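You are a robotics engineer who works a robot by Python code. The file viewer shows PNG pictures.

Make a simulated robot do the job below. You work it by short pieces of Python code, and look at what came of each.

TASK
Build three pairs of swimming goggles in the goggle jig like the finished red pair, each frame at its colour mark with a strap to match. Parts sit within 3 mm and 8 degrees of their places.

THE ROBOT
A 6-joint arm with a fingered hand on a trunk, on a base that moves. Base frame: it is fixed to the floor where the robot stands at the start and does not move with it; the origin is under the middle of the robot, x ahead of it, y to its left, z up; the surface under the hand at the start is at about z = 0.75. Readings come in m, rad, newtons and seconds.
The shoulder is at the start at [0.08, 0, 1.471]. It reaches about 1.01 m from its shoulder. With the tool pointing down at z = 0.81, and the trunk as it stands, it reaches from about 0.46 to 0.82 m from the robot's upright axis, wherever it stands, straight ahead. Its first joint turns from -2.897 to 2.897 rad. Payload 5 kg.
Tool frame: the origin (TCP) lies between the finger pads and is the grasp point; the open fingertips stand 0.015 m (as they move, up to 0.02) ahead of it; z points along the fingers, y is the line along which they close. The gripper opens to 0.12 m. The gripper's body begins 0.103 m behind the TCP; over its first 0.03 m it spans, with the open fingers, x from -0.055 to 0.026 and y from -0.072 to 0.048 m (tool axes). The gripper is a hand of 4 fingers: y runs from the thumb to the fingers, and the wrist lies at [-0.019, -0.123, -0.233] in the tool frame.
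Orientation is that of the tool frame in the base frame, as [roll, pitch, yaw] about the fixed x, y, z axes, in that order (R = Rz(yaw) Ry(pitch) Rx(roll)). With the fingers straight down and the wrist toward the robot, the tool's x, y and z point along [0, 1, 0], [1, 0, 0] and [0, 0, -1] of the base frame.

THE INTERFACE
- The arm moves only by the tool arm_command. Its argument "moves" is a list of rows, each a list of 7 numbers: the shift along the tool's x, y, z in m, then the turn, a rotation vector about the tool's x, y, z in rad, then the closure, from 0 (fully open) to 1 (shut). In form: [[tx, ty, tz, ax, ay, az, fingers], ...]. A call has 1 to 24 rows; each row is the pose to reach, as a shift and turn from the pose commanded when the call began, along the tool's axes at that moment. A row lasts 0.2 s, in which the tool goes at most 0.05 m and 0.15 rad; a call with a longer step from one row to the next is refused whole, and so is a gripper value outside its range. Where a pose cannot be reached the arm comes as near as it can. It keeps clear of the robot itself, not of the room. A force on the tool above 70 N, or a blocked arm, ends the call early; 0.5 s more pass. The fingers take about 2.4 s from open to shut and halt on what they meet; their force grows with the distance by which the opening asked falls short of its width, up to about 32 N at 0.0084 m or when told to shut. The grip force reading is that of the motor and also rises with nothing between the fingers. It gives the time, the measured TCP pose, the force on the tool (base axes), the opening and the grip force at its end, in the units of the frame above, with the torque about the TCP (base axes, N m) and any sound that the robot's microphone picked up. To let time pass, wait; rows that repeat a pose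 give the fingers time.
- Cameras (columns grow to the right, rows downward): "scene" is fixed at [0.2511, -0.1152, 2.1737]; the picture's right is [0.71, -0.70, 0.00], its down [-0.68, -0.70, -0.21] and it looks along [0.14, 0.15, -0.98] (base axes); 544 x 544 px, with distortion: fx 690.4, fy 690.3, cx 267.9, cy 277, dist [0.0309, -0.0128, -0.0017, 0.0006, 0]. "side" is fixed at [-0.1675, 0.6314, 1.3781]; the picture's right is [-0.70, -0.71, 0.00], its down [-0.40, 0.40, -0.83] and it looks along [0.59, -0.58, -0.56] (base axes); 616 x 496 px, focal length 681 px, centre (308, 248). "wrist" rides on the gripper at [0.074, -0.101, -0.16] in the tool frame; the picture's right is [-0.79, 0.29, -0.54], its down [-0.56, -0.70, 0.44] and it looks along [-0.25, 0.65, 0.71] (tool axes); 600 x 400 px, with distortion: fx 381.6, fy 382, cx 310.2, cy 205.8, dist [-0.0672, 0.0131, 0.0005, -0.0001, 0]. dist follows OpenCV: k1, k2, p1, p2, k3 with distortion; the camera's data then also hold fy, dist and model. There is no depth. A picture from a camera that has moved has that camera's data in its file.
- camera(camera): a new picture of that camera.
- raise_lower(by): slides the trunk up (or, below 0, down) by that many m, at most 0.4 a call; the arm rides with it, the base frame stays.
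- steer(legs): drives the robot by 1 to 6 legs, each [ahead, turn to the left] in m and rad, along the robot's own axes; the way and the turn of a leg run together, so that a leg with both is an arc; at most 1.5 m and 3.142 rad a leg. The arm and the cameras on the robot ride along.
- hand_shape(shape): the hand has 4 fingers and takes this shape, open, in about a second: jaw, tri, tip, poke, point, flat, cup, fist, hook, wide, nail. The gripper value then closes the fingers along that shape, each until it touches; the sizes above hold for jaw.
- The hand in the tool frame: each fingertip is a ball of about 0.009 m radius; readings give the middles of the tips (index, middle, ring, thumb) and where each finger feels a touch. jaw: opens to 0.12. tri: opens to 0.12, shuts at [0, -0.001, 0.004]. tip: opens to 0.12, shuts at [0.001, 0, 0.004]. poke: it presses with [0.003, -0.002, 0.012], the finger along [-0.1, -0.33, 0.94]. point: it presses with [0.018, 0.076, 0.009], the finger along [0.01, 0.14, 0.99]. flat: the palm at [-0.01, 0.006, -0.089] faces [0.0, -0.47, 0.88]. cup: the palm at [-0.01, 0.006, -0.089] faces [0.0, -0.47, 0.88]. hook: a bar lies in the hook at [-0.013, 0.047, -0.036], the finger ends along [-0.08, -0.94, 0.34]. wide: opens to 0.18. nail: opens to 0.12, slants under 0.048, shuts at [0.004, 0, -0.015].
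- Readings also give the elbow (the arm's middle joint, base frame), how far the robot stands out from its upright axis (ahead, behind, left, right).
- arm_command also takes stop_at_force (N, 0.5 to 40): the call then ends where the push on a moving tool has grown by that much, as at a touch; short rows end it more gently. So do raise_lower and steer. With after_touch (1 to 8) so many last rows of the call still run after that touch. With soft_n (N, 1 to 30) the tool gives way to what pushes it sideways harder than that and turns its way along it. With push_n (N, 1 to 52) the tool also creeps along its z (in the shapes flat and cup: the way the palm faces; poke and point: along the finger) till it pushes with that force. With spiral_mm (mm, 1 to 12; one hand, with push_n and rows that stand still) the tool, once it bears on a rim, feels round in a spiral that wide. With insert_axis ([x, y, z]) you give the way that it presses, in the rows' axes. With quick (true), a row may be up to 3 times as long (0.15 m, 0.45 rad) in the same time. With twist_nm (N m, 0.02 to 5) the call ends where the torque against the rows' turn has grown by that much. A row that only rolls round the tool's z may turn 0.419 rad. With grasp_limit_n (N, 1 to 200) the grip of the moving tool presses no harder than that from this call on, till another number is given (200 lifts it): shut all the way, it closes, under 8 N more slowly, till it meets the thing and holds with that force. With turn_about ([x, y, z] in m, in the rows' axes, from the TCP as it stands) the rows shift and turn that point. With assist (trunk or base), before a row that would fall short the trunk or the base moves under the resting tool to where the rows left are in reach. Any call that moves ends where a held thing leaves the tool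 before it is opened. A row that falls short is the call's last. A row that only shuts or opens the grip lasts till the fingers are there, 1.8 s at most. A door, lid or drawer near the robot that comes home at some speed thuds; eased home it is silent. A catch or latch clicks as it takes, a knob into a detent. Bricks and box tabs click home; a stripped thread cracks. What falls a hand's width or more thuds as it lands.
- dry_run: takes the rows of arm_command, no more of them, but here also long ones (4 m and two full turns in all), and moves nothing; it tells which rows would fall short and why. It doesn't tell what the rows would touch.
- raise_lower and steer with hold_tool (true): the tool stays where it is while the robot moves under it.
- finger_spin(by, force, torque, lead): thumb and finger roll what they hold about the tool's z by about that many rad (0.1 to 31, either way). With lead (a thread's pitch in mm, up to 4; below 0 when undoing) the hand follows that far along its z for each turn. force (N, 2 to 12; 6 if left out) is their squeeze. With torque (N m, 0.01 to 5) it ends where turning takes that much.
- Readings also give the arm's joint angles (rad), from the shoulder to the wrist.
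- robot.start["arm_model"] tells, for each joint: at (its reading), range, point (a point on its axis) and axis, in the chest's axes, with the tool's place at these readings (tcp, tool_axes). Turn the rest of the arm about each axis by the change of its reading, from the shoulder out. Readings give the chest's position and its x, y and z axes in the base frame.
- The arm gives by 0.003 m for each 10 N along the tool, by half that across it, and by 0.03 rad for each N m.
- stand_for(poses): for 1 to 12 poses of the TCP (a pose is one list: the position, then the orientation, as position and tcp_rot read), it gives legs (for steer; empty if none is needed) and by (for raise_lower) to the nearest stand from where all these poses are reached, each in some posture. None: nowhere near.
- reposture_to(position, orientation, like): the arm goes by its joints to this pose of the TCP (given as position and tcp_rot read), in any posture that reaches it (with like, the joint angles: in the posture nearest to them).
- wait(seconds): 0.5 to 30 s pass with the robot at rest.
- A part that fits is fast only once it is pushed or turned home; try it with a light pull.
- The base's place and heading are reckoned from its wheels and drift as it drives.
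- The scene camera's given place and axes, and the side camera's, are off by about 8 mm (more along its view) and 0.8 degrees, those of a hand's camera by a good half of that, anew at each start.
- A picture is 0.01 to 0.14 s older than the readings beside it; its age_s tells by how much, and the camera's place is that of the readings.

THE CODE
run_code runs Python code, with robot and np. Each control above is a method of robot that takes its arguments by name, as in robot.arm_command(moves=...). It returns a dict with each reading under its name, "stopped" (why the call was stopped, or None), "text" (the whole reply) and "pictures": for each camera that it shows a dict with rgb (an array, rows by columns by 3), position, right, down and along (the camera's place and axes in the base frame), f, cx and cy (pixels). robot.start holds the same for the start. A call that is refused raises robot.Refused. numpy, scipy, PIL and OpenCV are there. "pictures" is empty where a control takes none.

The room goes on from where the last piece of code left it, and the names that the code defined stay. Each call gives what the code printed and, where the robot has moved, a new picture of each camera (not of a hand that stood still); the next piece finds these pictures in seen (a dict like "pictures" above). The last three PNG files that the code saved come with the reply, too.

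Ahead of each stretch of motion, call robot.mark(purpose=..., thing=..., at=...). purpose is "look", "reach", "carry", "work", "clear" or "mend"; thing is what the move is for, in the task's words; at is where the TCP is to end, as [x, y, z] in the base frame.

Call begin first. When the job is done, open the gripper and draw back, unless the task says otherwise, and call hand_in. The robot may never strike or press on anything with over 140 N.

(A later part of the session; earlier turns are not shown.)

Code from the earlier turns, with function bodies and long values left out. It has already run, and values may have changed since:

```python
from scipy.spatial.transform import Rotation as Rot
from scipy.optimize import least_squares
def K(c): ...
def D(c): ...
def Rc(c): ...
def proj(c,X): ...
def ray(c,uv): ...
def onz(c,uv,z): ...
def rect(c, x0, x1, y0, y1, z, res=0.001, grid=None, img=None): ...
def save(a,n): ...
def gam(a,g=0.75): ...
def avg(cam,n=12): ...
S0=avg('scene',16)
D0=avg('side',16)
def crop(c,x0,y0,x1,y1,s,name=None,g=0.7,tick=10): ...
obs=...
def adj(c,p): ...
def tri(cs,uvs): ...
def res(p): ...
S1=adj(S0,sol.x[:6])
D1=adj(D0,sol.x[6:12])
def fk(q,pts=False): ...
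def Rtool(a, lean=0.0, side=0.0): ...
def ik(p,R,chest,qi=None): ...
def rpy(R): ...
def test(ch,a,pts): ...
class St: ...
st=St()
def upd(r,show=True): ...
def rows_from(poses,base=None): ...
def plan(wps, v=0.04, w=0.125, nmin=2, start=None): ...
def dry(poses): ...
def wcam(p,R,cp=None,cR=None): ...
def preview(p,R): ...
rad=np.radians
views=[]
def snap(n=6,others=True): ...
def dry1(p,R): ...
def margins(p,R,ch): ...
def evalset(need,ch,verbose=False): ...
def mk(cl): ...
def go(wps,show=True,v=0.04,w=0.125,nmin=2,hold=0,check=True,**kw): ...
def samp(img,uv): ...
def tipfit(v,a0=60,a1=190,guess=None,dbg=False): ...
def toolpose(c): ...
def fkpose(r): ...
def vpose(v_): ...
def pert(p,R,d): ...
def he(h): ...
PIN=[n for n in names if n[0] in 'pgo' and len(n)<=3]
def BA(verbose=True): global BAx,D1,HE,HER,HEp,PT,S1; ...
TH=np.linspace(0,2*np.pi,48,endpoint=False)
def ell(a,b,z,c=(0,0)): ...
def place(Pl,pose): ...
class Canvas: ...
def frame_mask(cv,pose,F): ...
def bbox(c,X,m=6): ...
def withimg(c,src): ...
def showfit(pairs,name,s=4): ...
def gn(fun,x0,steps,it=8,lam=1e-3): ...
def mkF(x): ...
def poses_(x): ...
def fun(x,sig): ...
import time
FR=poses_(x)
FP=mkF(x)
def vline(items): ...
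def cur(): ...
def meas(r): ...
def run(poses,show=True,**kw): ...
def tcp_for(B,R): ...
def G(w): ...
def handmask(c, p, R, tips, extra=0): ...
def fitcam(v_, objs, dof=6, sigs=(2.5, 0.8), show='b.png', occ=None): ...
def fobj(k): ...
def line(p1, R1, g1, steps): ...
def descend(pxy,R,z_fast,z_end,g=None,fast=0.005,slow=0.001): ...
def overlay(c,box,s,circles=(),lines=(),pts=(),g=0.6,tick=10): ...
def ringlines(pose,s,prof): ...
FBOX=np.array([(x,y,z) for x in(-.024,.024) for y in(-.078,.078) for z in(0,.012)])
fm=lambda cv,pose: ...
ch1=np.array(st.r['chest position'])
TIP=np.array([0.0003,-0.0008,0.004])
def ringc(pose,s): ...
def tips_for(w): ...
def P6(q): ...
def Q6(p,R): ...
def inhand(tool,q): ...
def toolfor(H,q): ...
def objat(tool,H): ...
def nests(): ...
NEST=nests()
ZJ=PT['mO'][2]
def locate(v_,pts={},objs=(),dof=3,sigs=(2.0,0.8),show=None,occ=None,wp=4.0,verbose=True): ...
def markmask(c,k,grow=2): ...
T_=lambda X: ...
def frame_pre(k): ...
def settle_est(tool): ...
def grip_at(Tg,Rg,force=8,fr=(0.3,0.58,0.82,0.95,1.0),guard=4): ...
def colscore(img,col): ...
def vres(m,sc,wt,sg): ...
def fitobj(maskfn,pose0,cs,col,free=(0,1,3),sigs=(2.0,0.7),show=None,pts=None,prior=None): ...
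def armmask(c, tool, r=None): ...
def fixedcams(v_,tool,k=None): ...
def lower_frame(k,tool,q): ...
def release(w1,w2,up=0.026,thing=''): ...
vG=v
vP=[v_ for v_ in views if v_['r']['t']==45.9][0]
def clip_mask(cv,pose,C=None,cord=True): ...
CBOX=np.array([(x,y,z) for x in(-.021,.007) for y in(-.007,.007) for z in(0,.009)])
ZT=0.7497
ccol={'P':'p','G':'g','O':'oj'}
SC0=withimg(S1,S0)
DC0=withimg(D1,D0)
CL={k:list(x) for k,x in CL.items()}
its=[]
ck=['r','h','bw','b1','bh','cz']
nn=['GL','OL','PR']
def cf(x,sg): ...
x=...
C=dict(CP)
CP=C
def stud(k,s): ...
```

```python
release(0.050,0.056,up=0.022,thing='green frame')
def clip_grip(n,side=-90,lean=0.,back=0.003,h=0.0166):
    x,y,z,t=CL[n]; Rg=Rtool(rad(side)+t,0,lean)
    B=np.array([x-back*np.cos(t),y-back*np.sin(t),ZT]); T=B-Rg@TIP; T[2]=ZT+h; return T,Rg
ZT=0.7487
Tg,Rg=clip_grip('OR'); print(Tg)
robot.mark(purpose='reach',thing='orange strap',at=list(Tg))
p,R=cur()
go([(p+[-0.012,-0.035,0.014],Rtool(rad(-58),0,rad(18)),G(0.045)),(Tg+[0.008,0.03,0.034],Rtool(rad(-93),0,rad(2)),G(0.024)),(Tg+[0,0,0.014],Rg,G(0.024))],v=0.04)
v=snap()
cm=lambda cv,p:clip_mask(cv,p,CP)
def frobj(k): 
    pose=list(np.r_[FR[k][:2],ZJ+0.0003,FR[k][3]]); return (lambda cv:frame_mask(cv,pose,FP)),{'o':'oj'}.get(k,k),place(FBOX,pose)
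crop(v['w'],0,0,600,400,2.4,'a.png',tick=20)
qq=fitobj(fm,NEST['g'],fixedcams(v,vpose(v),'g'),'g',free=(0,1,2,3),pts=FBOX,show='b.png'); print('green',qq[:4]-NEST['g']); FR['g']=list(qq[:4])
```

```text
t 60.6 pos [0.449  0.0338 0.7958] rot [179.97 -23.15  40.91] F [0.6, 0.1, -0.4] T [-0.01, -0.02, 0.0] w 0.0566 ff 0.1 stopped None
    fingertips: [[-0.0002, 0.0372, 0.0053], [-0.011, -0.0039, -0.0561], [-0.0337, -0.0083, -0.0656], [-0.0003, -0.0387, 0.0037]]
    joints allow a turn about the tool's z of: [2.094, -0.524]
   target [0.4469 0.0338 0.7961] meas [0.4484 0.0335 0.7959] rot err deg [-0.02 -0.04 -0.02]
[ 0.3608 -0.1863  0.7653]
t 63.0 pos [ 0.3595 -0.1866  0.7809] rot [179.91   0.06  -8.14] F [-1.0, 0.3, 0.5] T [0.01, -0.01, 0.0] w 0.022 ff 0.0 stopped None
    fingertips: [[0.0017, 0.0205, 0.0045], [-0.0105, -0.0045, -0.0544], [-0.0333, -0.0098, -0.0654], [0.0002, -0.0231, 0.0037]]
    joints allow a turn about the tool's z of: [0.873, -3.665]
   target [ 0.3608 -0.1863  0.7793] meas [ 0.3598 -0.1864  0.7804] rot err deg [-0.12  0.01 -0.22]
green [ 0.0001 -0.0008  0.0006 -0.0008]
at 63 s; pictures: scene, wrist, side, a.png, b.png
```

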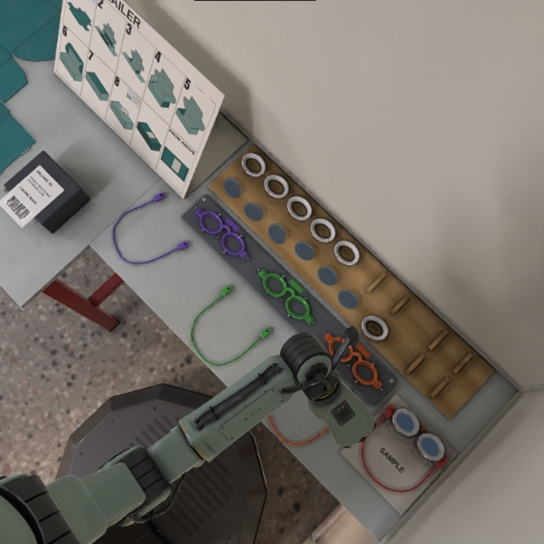

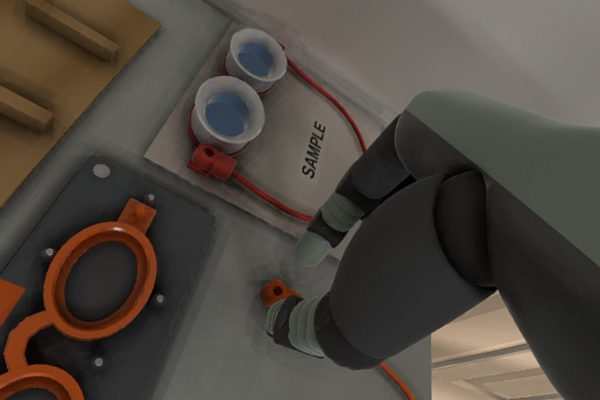

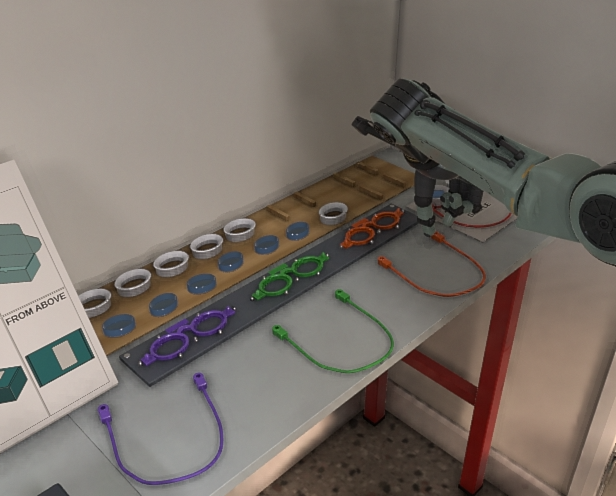

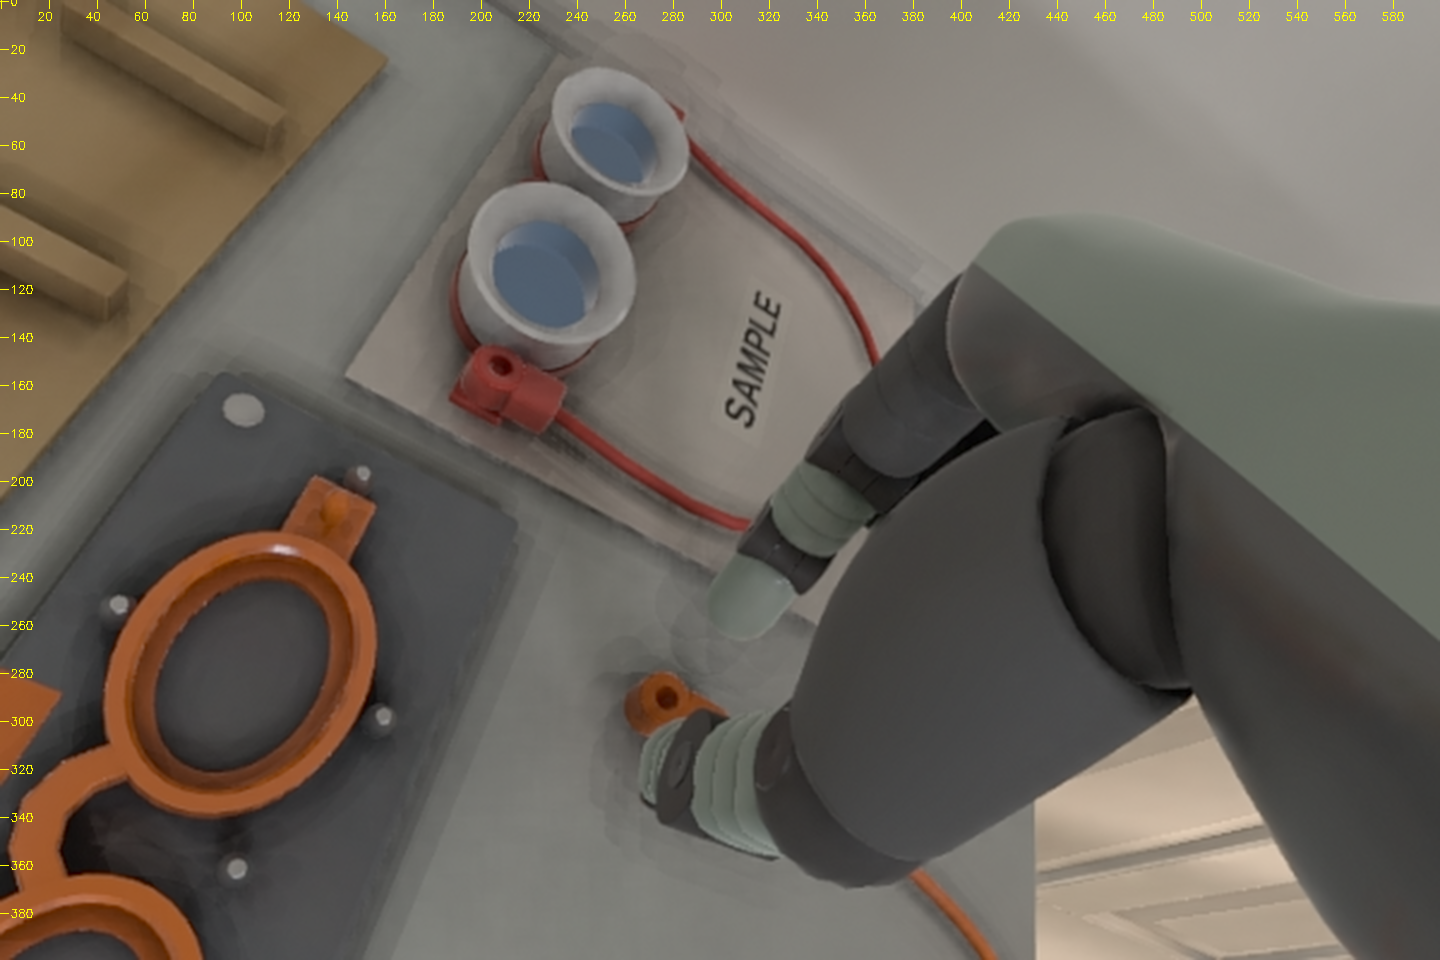

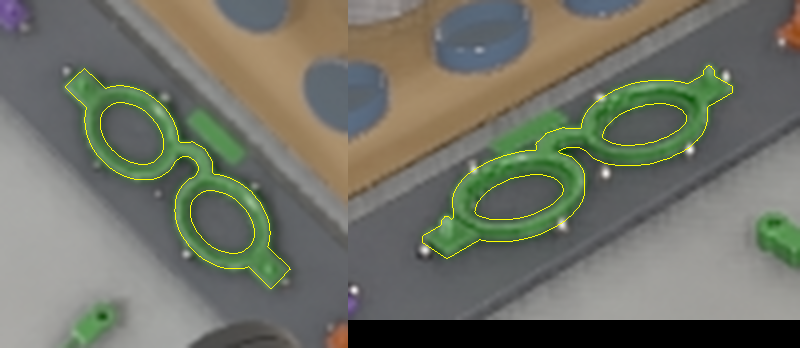

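```python
views[3]['obs'].update({'mO1':(206.3,296.5),'mO2':(239,266.3),'mO3':(248.6,275.7),'mO4':(216.7,306.8)})
views[2]['obs'].update(dict(zip(('mG1','mG2','mG3','mG4'),[(160.2,259.3),(202.2,250),(206,261),(164,271.8)])))
views[0]['obs'].update(dict(zip(('mP1','mP2','mP3','mP4'),[(130,251.7),(173.7,256.3),(173.7,268.3),(129.2,263.8)])))
views[11]['obs']={'oL':(81.5,397.5),'oBL':(201,398.2),'oN':(253,344.5),'mO1':(187.5,286),'mO2':(242.3,264.3)}
views[12]['obs']={'oL':(74.6,388.8),'oBL':(198.7,391.3),'oN':(254.2,337.5),'mO1':(186.5,275.7),'mO2':(243.7,253.3),'mO3':(251,266.3),'mO4':(193.7,290)}
views[13]['obs']={'oTL':(168.2,318),'oTR':(273,274.4),'scrR':(333,248.3),'mO1':(190,295.3),'mO2':(242.7,274.2),'mO3':(249,286.5),'mO4':(196.2,310)}
views[16]['obs']={'scrL':(70.4,356.4),'pN':(261,350.5),'mP1':(194.3,290),'mP2':(249,267.3),'hGL':(460,363.5)}
views[17]['obs']={'pL':(73.3,391.8),'pBL':(198.3,394.4),'pN':(254.3,339.3),'pTL':(161.4,300.7),'pTR':(277,254.6),'scrL':(55.6,341.8),'mP1':(185.7,277.7),'mP2':(243.7,255.5),'mP3':(251,268.5),'mP4':(193,292.2),'hGL':(460.2,357.8)}
views[20]['obs']={'gL':(78,399.3),'gBL':(198.5,399.5),'gN':(251.5,346),'mG1':(184,287),'mG2':(240,263.8),'mG3':(247.3,276.8)}
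views[21]['obs']={'gL':(73.8,395.2),'gBL':(199.6,396.6),'gN':(254.8,340.5),'gTL':(161,303),'mG1':(185.5,279.6),'mG2':(243.3,256.8),'mG3':(251,270.4),'mG4':(192.6,294.3),'hOL':(496.8,316.8)}
v['obs']={'oR':(150.8,196.7),'oTR':(49.3,251.2),'oBR':(159.6,298),'oN':(98.3,361.4),'scrR':(101,170.3),'hOR':(277.2,290.2),'card1':(143.6,156.3),'tray1':(161,25),'mO3':(25,288)}
f=tipfit(v,guess=(311,251),a0=30,a1=200); print(f[0]); v['tipuv']=f[0][:2]
PTold=dict(PT); HEold=HE.copy()
t0=time.time(); BA(); print(time.time()-t0)
for n in ('pL','pN','gN','oN','oR','mP','mG','mO','mO1','mG1','mP1','hOR','hGL','hPL','tray1','card1','card2','scrR'): print(n,PT[n],(PT[n]-PTold[n]))
```

```text
[309.1461 251.8297  14.828 ]
cost 76.8560804141953 513 he [-0.0053 -0.0022 -0.0006 -0.0002 -0.0047 -0.0084] sd [0.0006 0.0007 0.0008 0.0024 0.002  0.0017] odo [0.0005 0.0003 0.0007] z [0.7609 0.7572] [0.0008 0.0011]
[[ 0.0001  0.      0.0003 -0.0001 -0.0007 -0.0001]
 [-0.0001 -0.     -0.0001  0.0001  0.      0.0003]
 [-0.0001 -0.0002 -0.0002 -0.0001  0.0003  0.0001]
 [-0.0002 -0.0004 -0.0006  0.0008  0.0004 -0.001 ]
 [ 0.0003 -0.0001  0.0006 -0.0002 -0.0005 -0.0002]
 [-0.0005 -0.0004 -0.0003 -0.0001  0.0003  0.0007]
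 [ 0.0002  0.0007 -0.0005  0.0001  0.0001  0.0005]
 [ 0.001   0.0007  0.0001  0.0004 -0.0001  0.0008]
 [-0.0001  0.0001 -0.0001  0.      0.0002 -0.001 ]
 [-0.0011  0.      0.0008 -0.0001 -0.0001  0.0008]
 [ 0.0002 -0.0005 -0.0005 -0.0007  0.0003  0.0001]
 [ 0.0003  0.0001  0.0009 -0.0009 -0.0004 -0.0001]]
sd of gN [0.0006 0.0005 0.0009]
5.2666990756988525
pL [0.4469 0.3369 0.7609] [-0.0018  0.0002  0.0018]
pN [0.4336 0.258  0.7608] [-0.0017  0.0003  0.0018]
gN [0.4335 0.0678 0.7608] [-0.0012  0.0007  0.0017]
oN [ 0.4334 -0.122   0.7609] [-0.0009  0.0011  0.0017]
oR [ 0.4465 -0.2012  0.7609] [-0.0001  0.0011  0.0017]
mP [0.4766 0.2582 0.7572] [-0.0015  0.0003  0.0017]
mG [0.4763 0.0686 0.7572] [-0.001   0.0008  0.0017]
mO [ 0.4765 -0.1215  0.7572] [-0.0007  0.0013  0.0017]
mO1 [ 0.4818 -0.1052  0.7553] [-0.0006  0.0006 -0.0003]
mG1 [0.4818 0.0849 0.7554] [-0.0008  0.0006 -0.0001]
mP1 [0.4822 0.2747 0.7553] [-0.0008 -0.0002 -0.0002]
hOR [ 0.3647 -0.1844  0.7598] [0.0002 0.0012 0.0012]
hGL [0.3741 0.1636 0.7597] [-0.0011  0.0006  0.0013]
hPL [0.4155 0.41   0.7585] [-0.0017 -0.0002  0.0018]
tray1 [ 0.4996 -0.3354  0.7519] [-0.0001  0.0018  0.0006]
card1 [ 0.4607 -0.2278  0.752 ] [-0.0002  0.0015  0.0013]
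card2 [ 0.2992 -0.228   0.7509] [0.0001 0.001  0.0017]
scrR [ 0.4736 -0.204   0.7575] [-0.0005  0.001   0.0011]
at 63 s; pictures: none, as the robot has not moved
```

```python
def BA(verbose=True):
    global S1,D1,PT,HE,HEp,HER,BAx,ZJ,SC0,DC0
    vs=[v_ for v_ in views if v_.get('obs')]
    nms=sorted(set(list(obs)+[n for v_ in vs for n in v_['obs']]))
    X0=[PT[n] for n in nms]
    idx={n:i for i,n in enumerate(nms)}; nv=len(vs); vp=[vpose(v_) for v_ in vs]
    so=np.array([obs[n][0] for n in obs]); do=np.array([obs[n][1] for n in obs]); oi=[idx[n] for n in obs]; isp=np.array([n in PIN for n in obs],float)[:,None]
    def unpack(x): return x[:6],x[6:12],x[12:18],x[18:21],x[21:29],x[29:29+6*nv].reshape(nv,6),x[29+6*nv:].reshape(-1,3)
    def vcam(i,h,od,dv):
        p,R=pert(*vp[i],dv[i])
        if any(vs[i] is u for u in views[:2]):
            Rz=Rot.from_rotvec([0,0,od[2]]).as_matrix(); p=Rz@p+[od[0],od[1],0]; R=Rz@R
        return wcam(p,R,*he(h)),p,R
    MK=[n for n in nms if n[0]=='m']
    def f(x):
        a,b,h,od,zz,dv,X=unpack(x); r=[]
        r.append(((proj(adj(S0,a),X[oi]+isp*zz[2:5])-so)/.35).ravel()); r.append(((proj(adj(D0,b),X[oi]+isp*zz[5:8])-do)/.45).ravel())
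        for i,v_ in enumerate(vs):
            c,_,_=vcam(i,h,od,dv); r.append(((proj(c,X[[idx[n] for n in v_['obs']]])-np.array(list(v_['obs'].values())))/.4).ravel())
        cT=wcam(np.zeros(3),np.eye(3),*he(h))
        for v_ in views:
            if 'tipuv' in v_: r.append((proj(cT,v_['tips'][0])-v_['tipuv'])/np.array([1.2,2.2]))
        r+=[a[:3]/.006,a[3:]/.009,b[:3]/.006,b[3:]/.009,h[:3]/.003,h[3:]/.005,od/[.002,.002,.003],(dv/[.0006,.0006,.0006,.0015,.0015,.0015]).ravel(),zz[2:]/np.array([.0007,.0007,.002]*2)]
        r.append((X[[idx[n] for n in PIN],2]-zz[0])/.0002); r.append((X[[idx[n] for n in MK],2]-zz[1])/.0001)
        for k in 'PGO': r.append((X[idx['m'+k]]-X[[idx['m'+k+str(i)] for i in(1,2,3,4)]].mean(0))/.0001)
        return np.concatenate(r)
    x0=np.r_[BAx.x[:21],0.761,0.756,np.zeros(6),np.zeros(6*nv),np.ravel(X0)]
    s=least_squares(f,x0,loss='soft_l1',f_scale=2,x_scale=0.001); a,b,h,od,zz,dv,X=unpack(s.x); BAx=s
    S1=adj(S0,a); D1=adj(D0,b); PT=dict(zip(nms,X)); HE=h; HEp,HER=he(h); ZJ=zz[1]; SC0=withimg(S1,S0); DC0=withimg(D1,D0)
    for i,v_ in enumerate(vs): c,p,R=vcam(i,h,od,dv); v_['c']=withimg(c,v_['w']); v_['tool']=(p,R); v_['hm']=handmask(None,None,None,v_['tips'])
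    print('cost',s.cost,len(s.fun),'he',h,'odo',od,'z',zz); print(np.abs(dv).max(0))
BA(); NEST=nests(); print(NEST); BIAS=np.zeros(3)
for n in ('hOR','hGL','hPL','tray1','card1','card2','scrR','signBot','signTop'): print(n,PT[n])
tool=v['tool']
for k,col in (('o','oj'),('g','g'),('p','p')):
    cs=fixedcams(v,tool,k)+([(v['c'],np.maximum(v['hm'],markmask(v['c'],'o'))),(views[13]['c'],np.maximum(views[13]['hm'],markmask(views[13]['c'],'o')))] if k=='o' else [])
    qq=fitobj(fm,NEST[k],cs,col,free=(0,1,2,3),pts=FBOX,show='a.png' if k=='o' else None); print(k,qq[:4],qq[:4]-NEST[k]); FR[k]=list(qq[:4])
for n in CL:
    q=fitobj(cm,CL[n],[(SC0,None),(DC0,None)],ccol[n[0]],free=(0,1,2,3),pts=CBOX); CL[n]=list(q[:4]); print(n,q[:3],np.degrees(q[3]).round(1))
```

```text
cost 79.40045189169484 540 he [-0.0054 -0.0021 -0.0006  0.     -0.0046 -0.0084] odo [0.0005 0.0003 0.0007] z [ 0.7611  0.7562  0.0001 -0.0001 -0.0001 -0.0003  0.     -0.0011]
[0.001  0.0008 0.0009 0.0009 0.0009 0.001 ]
{'p': array([ 0.4468,  0.2579,  0.7562, -0.0006]), 'g': array([ 0.4466,  0.0679,  0.7562, -0.0006]), 'o': array([ 0.4465, -0.1221,  0.7562, -0.0006])}
hOR [ 0.3647 -0.1846  0.7596]
hGL [0.3741 0.1633 0.7591]
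hPL [0.4155 0.41   0.7574]
tray1 [ 0.4996 -0.3358  0.7514]
card1 [ 0.4608 -0.2282  0.7513]
card2 [ 0.2991 -0.2283  0.7505]
scrR [ 0.4736 -0.2042  0.757 ]
signBot [0.444  0.3728 0.7513]
signTop [0.594  0.3723 1.0134]
o [ 0.4467 -0.1212  0.7583  0.0174] [0.0002 0.0009 0.0021 0.018 ]
g [ 0.4467  0.0668  0.7567 -0.0033] [ 0.0002 -0.0011  0.0004 -0.0027]
p [0.447  0.2579 0.7568 0.0094] [ 0.0002 -0.0001  0.0006  0.0099]
PL [0.415  0.4105 0.7487] -18.0
PR [0.3762 0.2967 0.7495] -18.9
GL [0.374  0.1633 0.7493] -2.7
GR [0.3681 0.0433 0.7492] -3.5
OL [ 0.3791 -0.0663  0.749 ] -7.8
OR [ 0.3634 -0.1848  0.7492] -7.8
at 63 s; pictures: a.png
```

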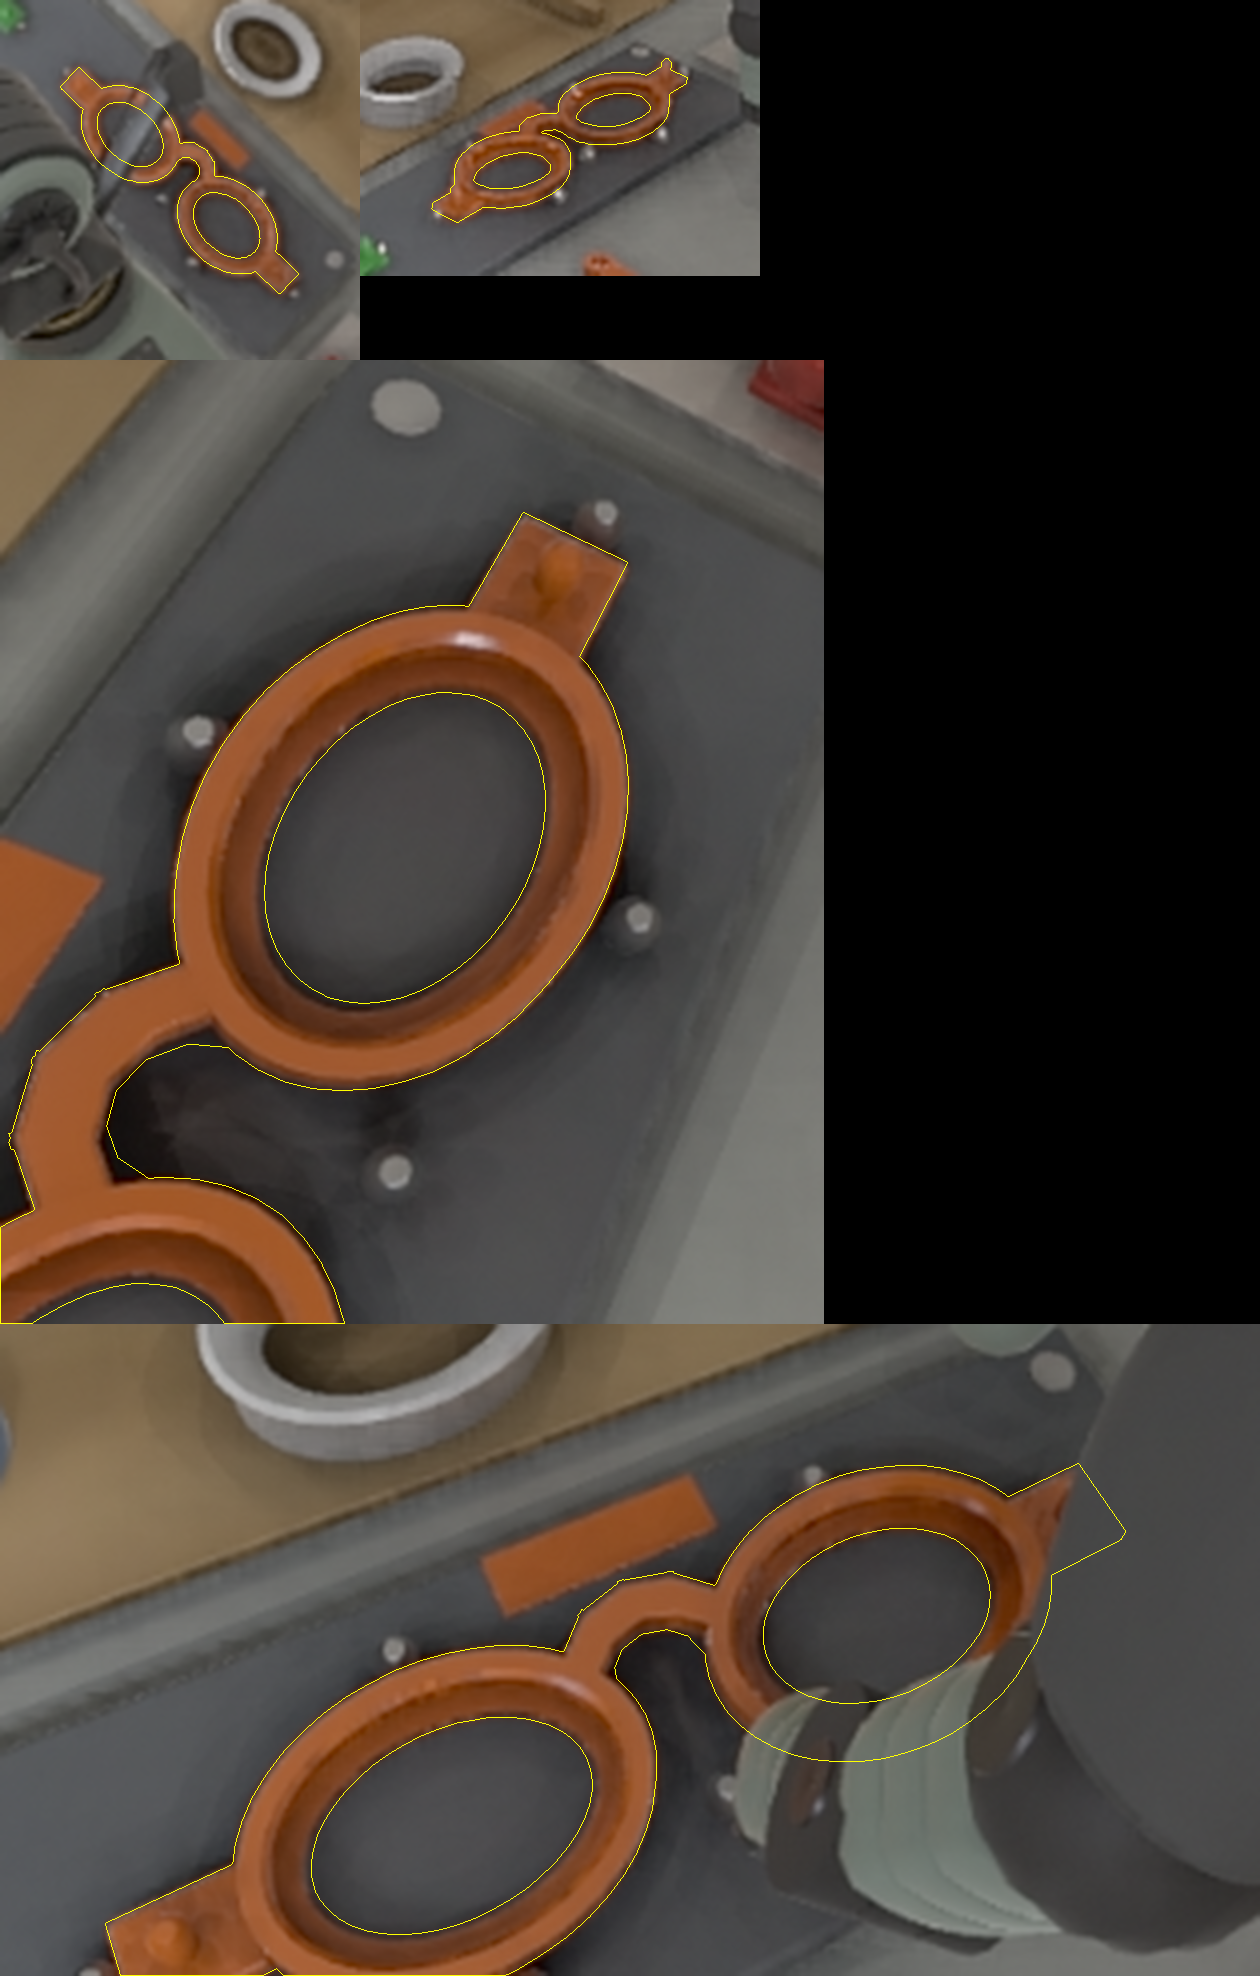

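```python
its=[]
def add(k,c,oc,col,pose):
    b=bbox(c,place(FBOX,pose),6); its.append((k,Canvas(c,b),colscore(c['rgbf'],col)[b[1]:b[3],b[0]:b[2]],np.ones((b[3]-b[1],b[2]-b[0]),np.float32) if oc is None else 1.-oc[b[1]:b[3],b[0]:b[2]]))
g0=[0.600,-0.0775,0.762,0]
for v_ in (v,views[13]): add(0,v_['c'],np.maximum(v_['hm'],markmask(v_['c'],'o')),'oj',FR['o'])
for c,oc in fixedcams(v,tool,'o'): add(0,c,oc,'oj',FR['o'])
for v_ in (views[2],views[3],views[11],views[12],views[13]): add(1,v_['c'],v_['hm'],'g',g0)
keys=['a','b','h','al','bl','d','ty','tw','th','sy','sh']
def mkF(x):
    F=dict(FP); F.update(zip(keys,x[7:])); F['ai']=F['al']+.0035; F['bi']=F['bl']+.0035; return F
def fun(x,sg):
    F=mkF(x); ps=[[x[0],x[1],ZJ,x[2]],list(x[3:7])]
    return np.concatenate([vres(cv.down(frame_mask(cv,ps[k],F)),sc,wt,sg) for k,cv,sc,wt in its]+[(x[7:]-[FP[k] for k in keys])/.001])
x=np.r_[FR['o'][0],FR['o'][1],FR['o'][3],g0,[FP[k] for k in keys]]
for sg in (1.5,0.7): x,c_=gn(lambda x:fun(x,sg),x,np.r_[.0003,.0003,.006,.0003,.0003,.0003,.006,[.0003]*len(keys)],4)
print(x[:7],dict(zip(keys,x[7:].round(4).tolist()))); FP=mkF(x); FR['o']=[x[0],x[1],ZJ,x[2]]
def studlines(pose,s,F=None):
    F=FP if F is None else F; c=(0,s*F['sy'])
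    return [place(X,pose) for X in (ell(.0022,.0022,F['th'],c),ell(.0008,.0008,F['sh'],c),np.array([(-F['tw'],s*.06,F['th']),(-F['tw'],s*F['ty'],F['th']),(F['tw'],s*F['ty'],F['th']),(F['tw'],s*.06,F['th'])]))]
o=[overlay(v['c'],(110,185,165,240),12,(),studlines(FR['o'],-1)),overlay(v['c'],(110,185,165,240),12)]
o2=[overlay(views[12]['c'],(155,90,210,145),12,(),studlines(list(x[3:7]),-1)),overlay(views[12]['c'],(155,90,210,145),12)]
save(np.vstack([np.hstack(o),np.hstack(o2)]),'a.png')
```

```text
[ 0.447  -0.1216  0.012   0.5998 -0.0768  0.7619  0.0006] {'a': 0.0273, 'b': 0.0212, 'h': 0.0059, 'al': 0.0191, 'bl': 0.0131, 'd': 0.0331, 'ty': 0.0751, 'tw': 0.007, 'th': 0.003, 'sy': 0.0679, 'sh': 0.0127}
at 63 s; pictures: a.png
```

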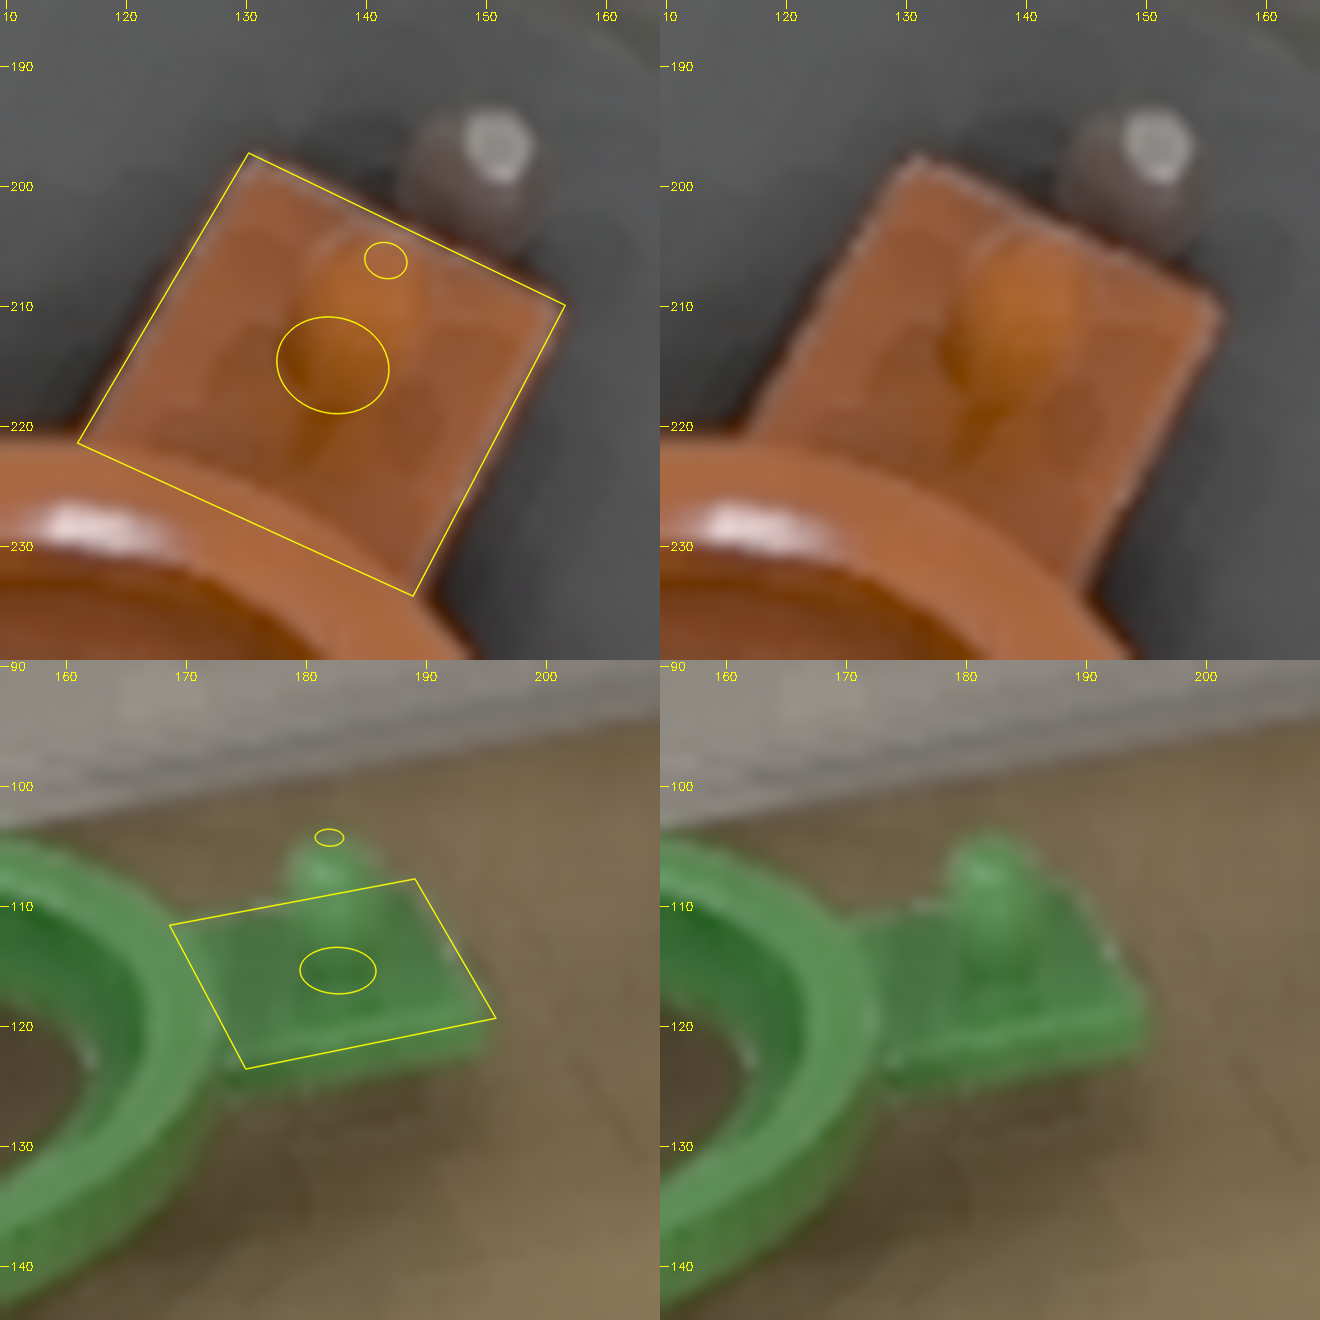

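```python
FP['sy']=0.068; FP['sh']=0.0125; FP['sr']=0.0025; CP['h']=0.0095; ZT=0.7497
for k in 'gp': FR[k][2]=ZJ
def clipfit(n,v_,tool,c,hm,free=(0,1,3),q0=None,show=None,prior=None,fixed=True):
    cs=[(c,hm)]+(fixedcams(v_,tool) if fixed else [])
    return fitobj(cm,np.r_[CL[n][:2],ZT,CL[n][3]] if q0 is None else q0,cs,ccol[n[0]],free=free,pts=CBOX,show=show,prior=prior)
print('hole',onz(v['c'],v['obs']['hOR'],ZT+0.0095))
q=clipfit('OR',v,tool,v['c'],v['hm'],show='b.png'); print(q)
CL['OR']=[0.3645,-0.1846,ZT,CL['OR'][3]]
Tg,Rg=clip_grip('OR',h=0.016); print(Tg,tool[0])
st.est=(tool[0].copy(),st.est[1])
r=run(descend(Tg,Rg,Tg[2]+0.004,Tg[2]-0.003,fast=0.004),stop_at_force=2.0)
```

```text
hole [[ 0.3647 -0.1846  0.7592]]
[ 0.3645 -0.1846  0.7497 -0.1354  0.      0.    ]
[ 0.3611 -0.1849  0.7657] [ 0.3605 -0.1861  0.7808]
t 65.0 pos [ 0.3618 -0.1852  0.767 ] rot [179.79  -0.11  -8.02] F [0.4, 0.8, -0.3] T [-0.02, 0.02, 0.02] w 0.024 ff 0.1 stopped stopped in row 7: the force on the tool changed by as much as was asked; the commanded pose now lies on the row's line, as far along as the tool got
    fingertips: [[0.0009, 0.0206, 0.0051], [-0.0105, -0.0045, -0.0544], [-0.0333, -0.0098, -0.0654], [-0.0003, -0.0222, 0.0025]]
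    touch: [[0.0051, 0.0246, 0.0161], -, -, -]
    joints allow a turn about the tool's z of: [1.047, -4.014]
    stopped in row 7: the force on the tool changed by as much as was asked; the commanded pose now lies on the row's line, as far along as the tool got
   target [ 0.3611 -0.1849  0.7627] meas [ 0.3614 -0.1852  0.7666] rot err deg [-0.27 -0.05 -0.27]
at 65 s; pictures: scene, wrist, side, b.png
```

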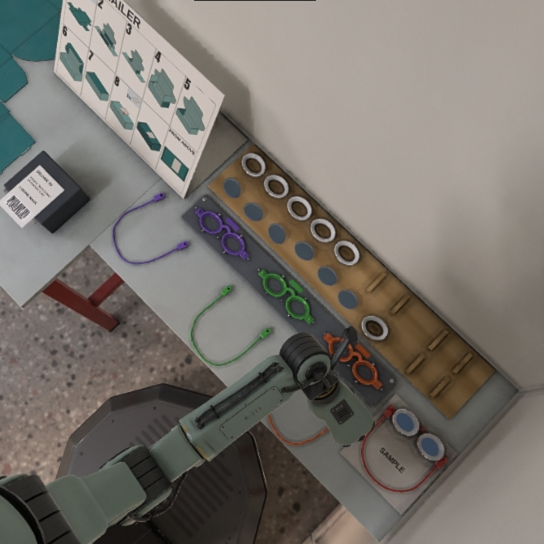

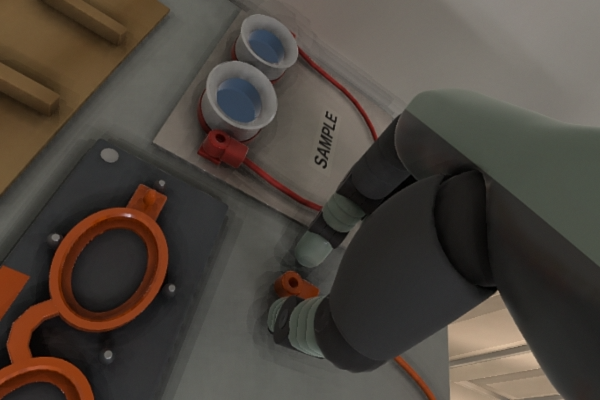

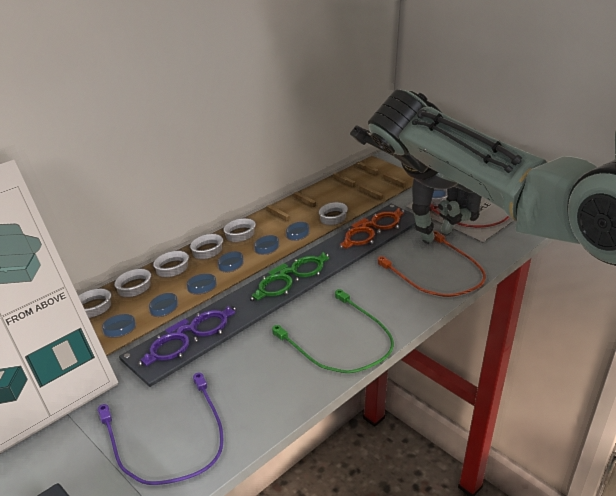

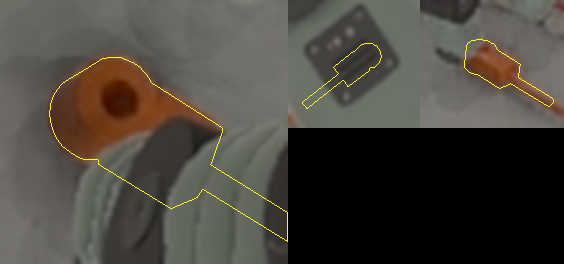

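```python
p,R=cur(); TILT=rad(-3)
Rg=Rtool(rad(-90)+CL['OR'][3],TILT,0); pg=np.array([Tg[0],Tg[1],p[2]-0.0009]); st.est=(np.array([Tg[0],Tg[1],p[2]]),clip_grip('OR')[1])
r=run([(pg,Rg,st.g+0.02),(pg,Rg,1.0),(pg,Rg,1.0)],grasp_limit_n=10); st.est=(pg.copy(),Rg)
v=snap()
save(np.hstack([crop(v['w'],250,230,350,350,7,g=0.55),crop(v['d'],410,205,460,265,14)]),'a.png')
```

```text
t 66.7 pos [ 0.3608 -0.1845  0.7654] rot [176.76  -0.4   -7.68] F [-1.2, 0.6, 1.9] T [-0.04, 0.0, 0.01] w 0.0103 ff 9.5 stopped None
    mean force: [0.21, 0.14, 2.67]
    fingertips: [[0.0033, 0.0111, 0.0044], [-0.0114, -0.0056, -0.0597], [-0.0328, -0.0082, -0.0702], [0.0003, -0.0143, 0.0029]]
    touch: [[0.0042, 0.0054, 0.0055], -, -, [0.0024, -0.0067, 0.006]]
    joints allow a turn about the tool's z of: [1.047, -4.014]
   target [ 0.3611 -0.1849  0.7657] meas [ 0.3608 -0.1844  0.7658] rot err deg [-0.26 -0.3   0.08]
at 67 s; pictures: scene, wrist, side, a.png
```

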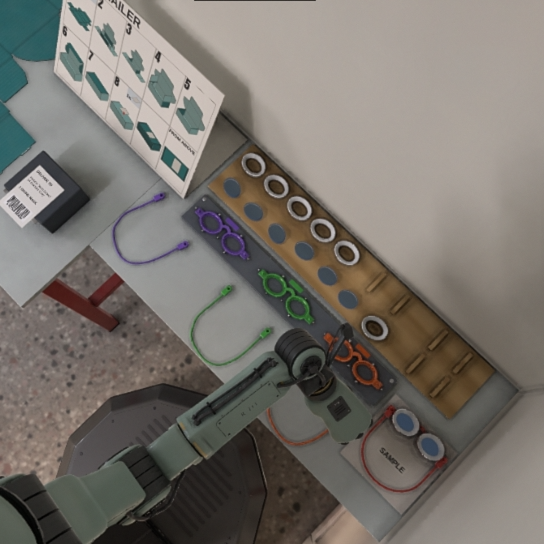

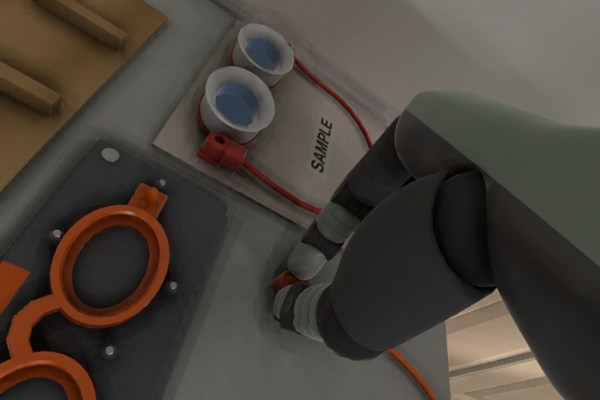

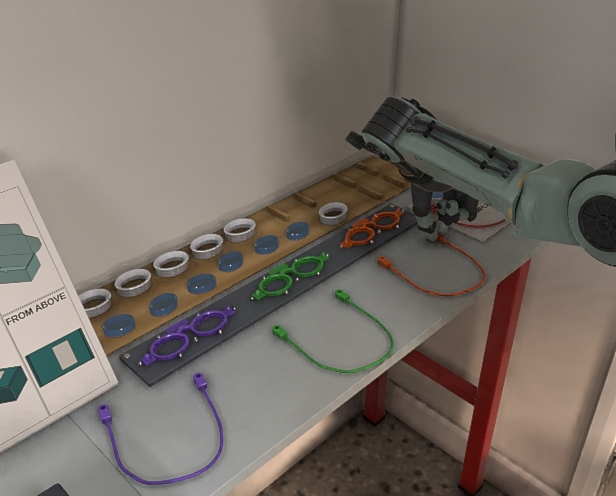

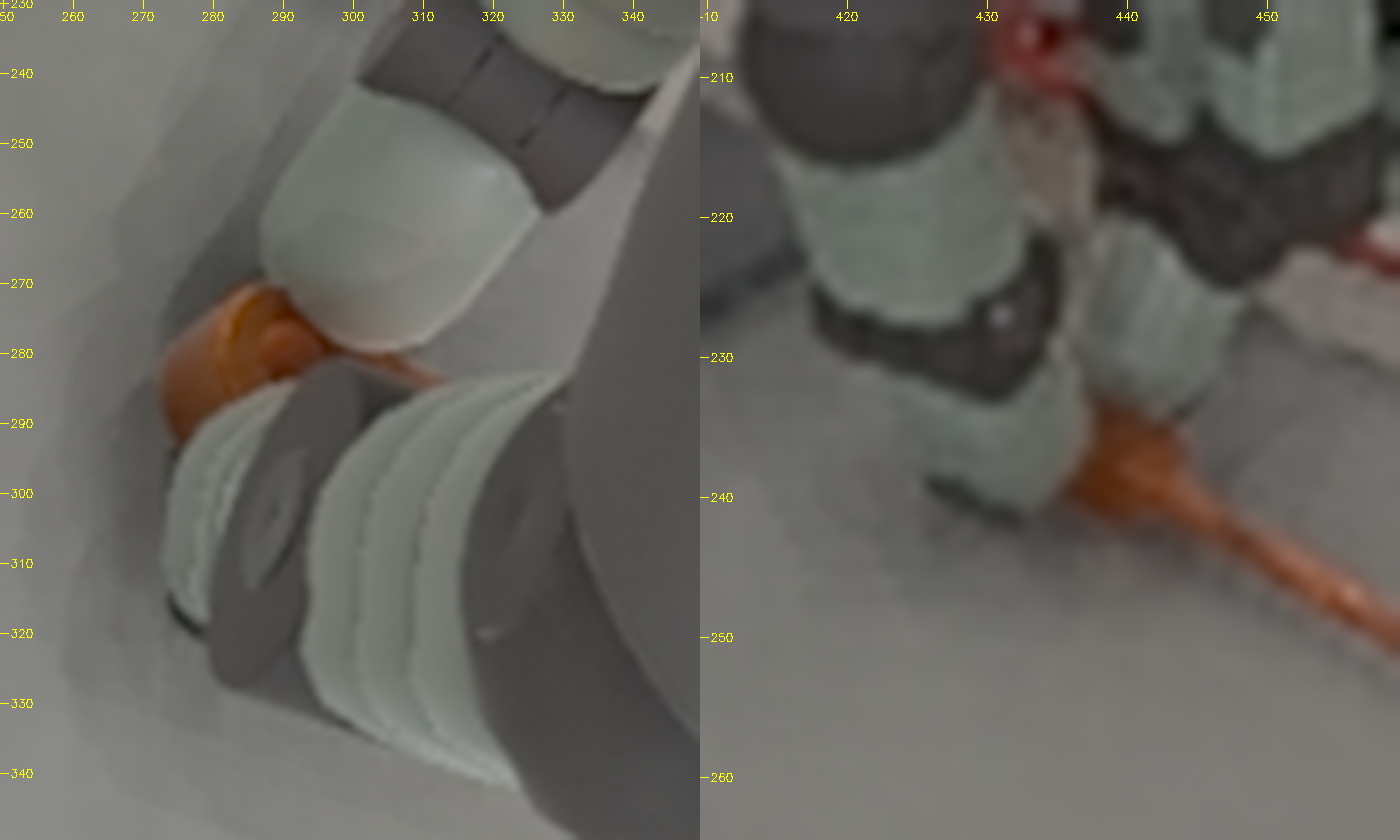

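```python
def stud(k,s): return place(np.array([[0,s*FP['sy'],FP['th']]]),list(np.r_[FR[k][:2],ZJ,FR[k][3]]))[0]
qc=np.r_[CL['OR'][:2],ZT+0.0005,CL['OR'][3]]
H=inhand((pg,Rg),qc); print(H[0])
S_=stud('o',-1); Tp,Rp=toolfor(H,np.r_[S_,0.0]); print(S_,Tp)
robot.mark(purpose='carry',thing='orange strap',at=list(Tp))
go([(pg+[0.002,0,0.012],Rg,1),(pg+[0.03,-0.001,0.028],Rp,1),(Tp+[-0.012,0,0.019],Rp,1),(Tp+[0,0,0.0145],Rp,1)],v=0.022)
v=snap()
save(np.hstack([crop(v['w'],240,230,350,350,7,g=0.55),crop(v['d'],375,180,430,240,14)]),'a.png')
crop(v['w'],0,60,360,400,3.5,'b.png',tick=20)
```

```text
[ 0.0033 -0.0016  0.0154]
[ 0.4479 -0.1896  0.7592] [ 0.4446 -0.1904  0.7747]
t 68.1 pos [ 0.4068 -0.1877  0.7928] rot [176.76  -0.11  -0.17] F [-0.2, 0.5, 0.0] T [0.02, -0.04, 0.0] w 0.0 ff 2.3 stopped stopped in row 5: the held thing left the tool; the commanded pose is now the measured one
    fingertips: [[0.0028, 0.0078, 0.0056], [-0.0113, -0.0043, -0.0557], [-0.0332, -0.0092, -0.0651], [-0.0004, -0.0102, 0.0037]]
    joints allow a turn about the tool's z of: [1.222, -4.014]
    stopped in row 5: the held thing left the tool; the commanded pose is now the measured one
   target [ 0.4446 -0.1904  0.7892] meas [ 0.4066 -0.188   0.7934] rot err deg [-0.19 -0.07 -0.13]
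at 68 s; pictures: scene, wrist, side, a.png, b.png
```

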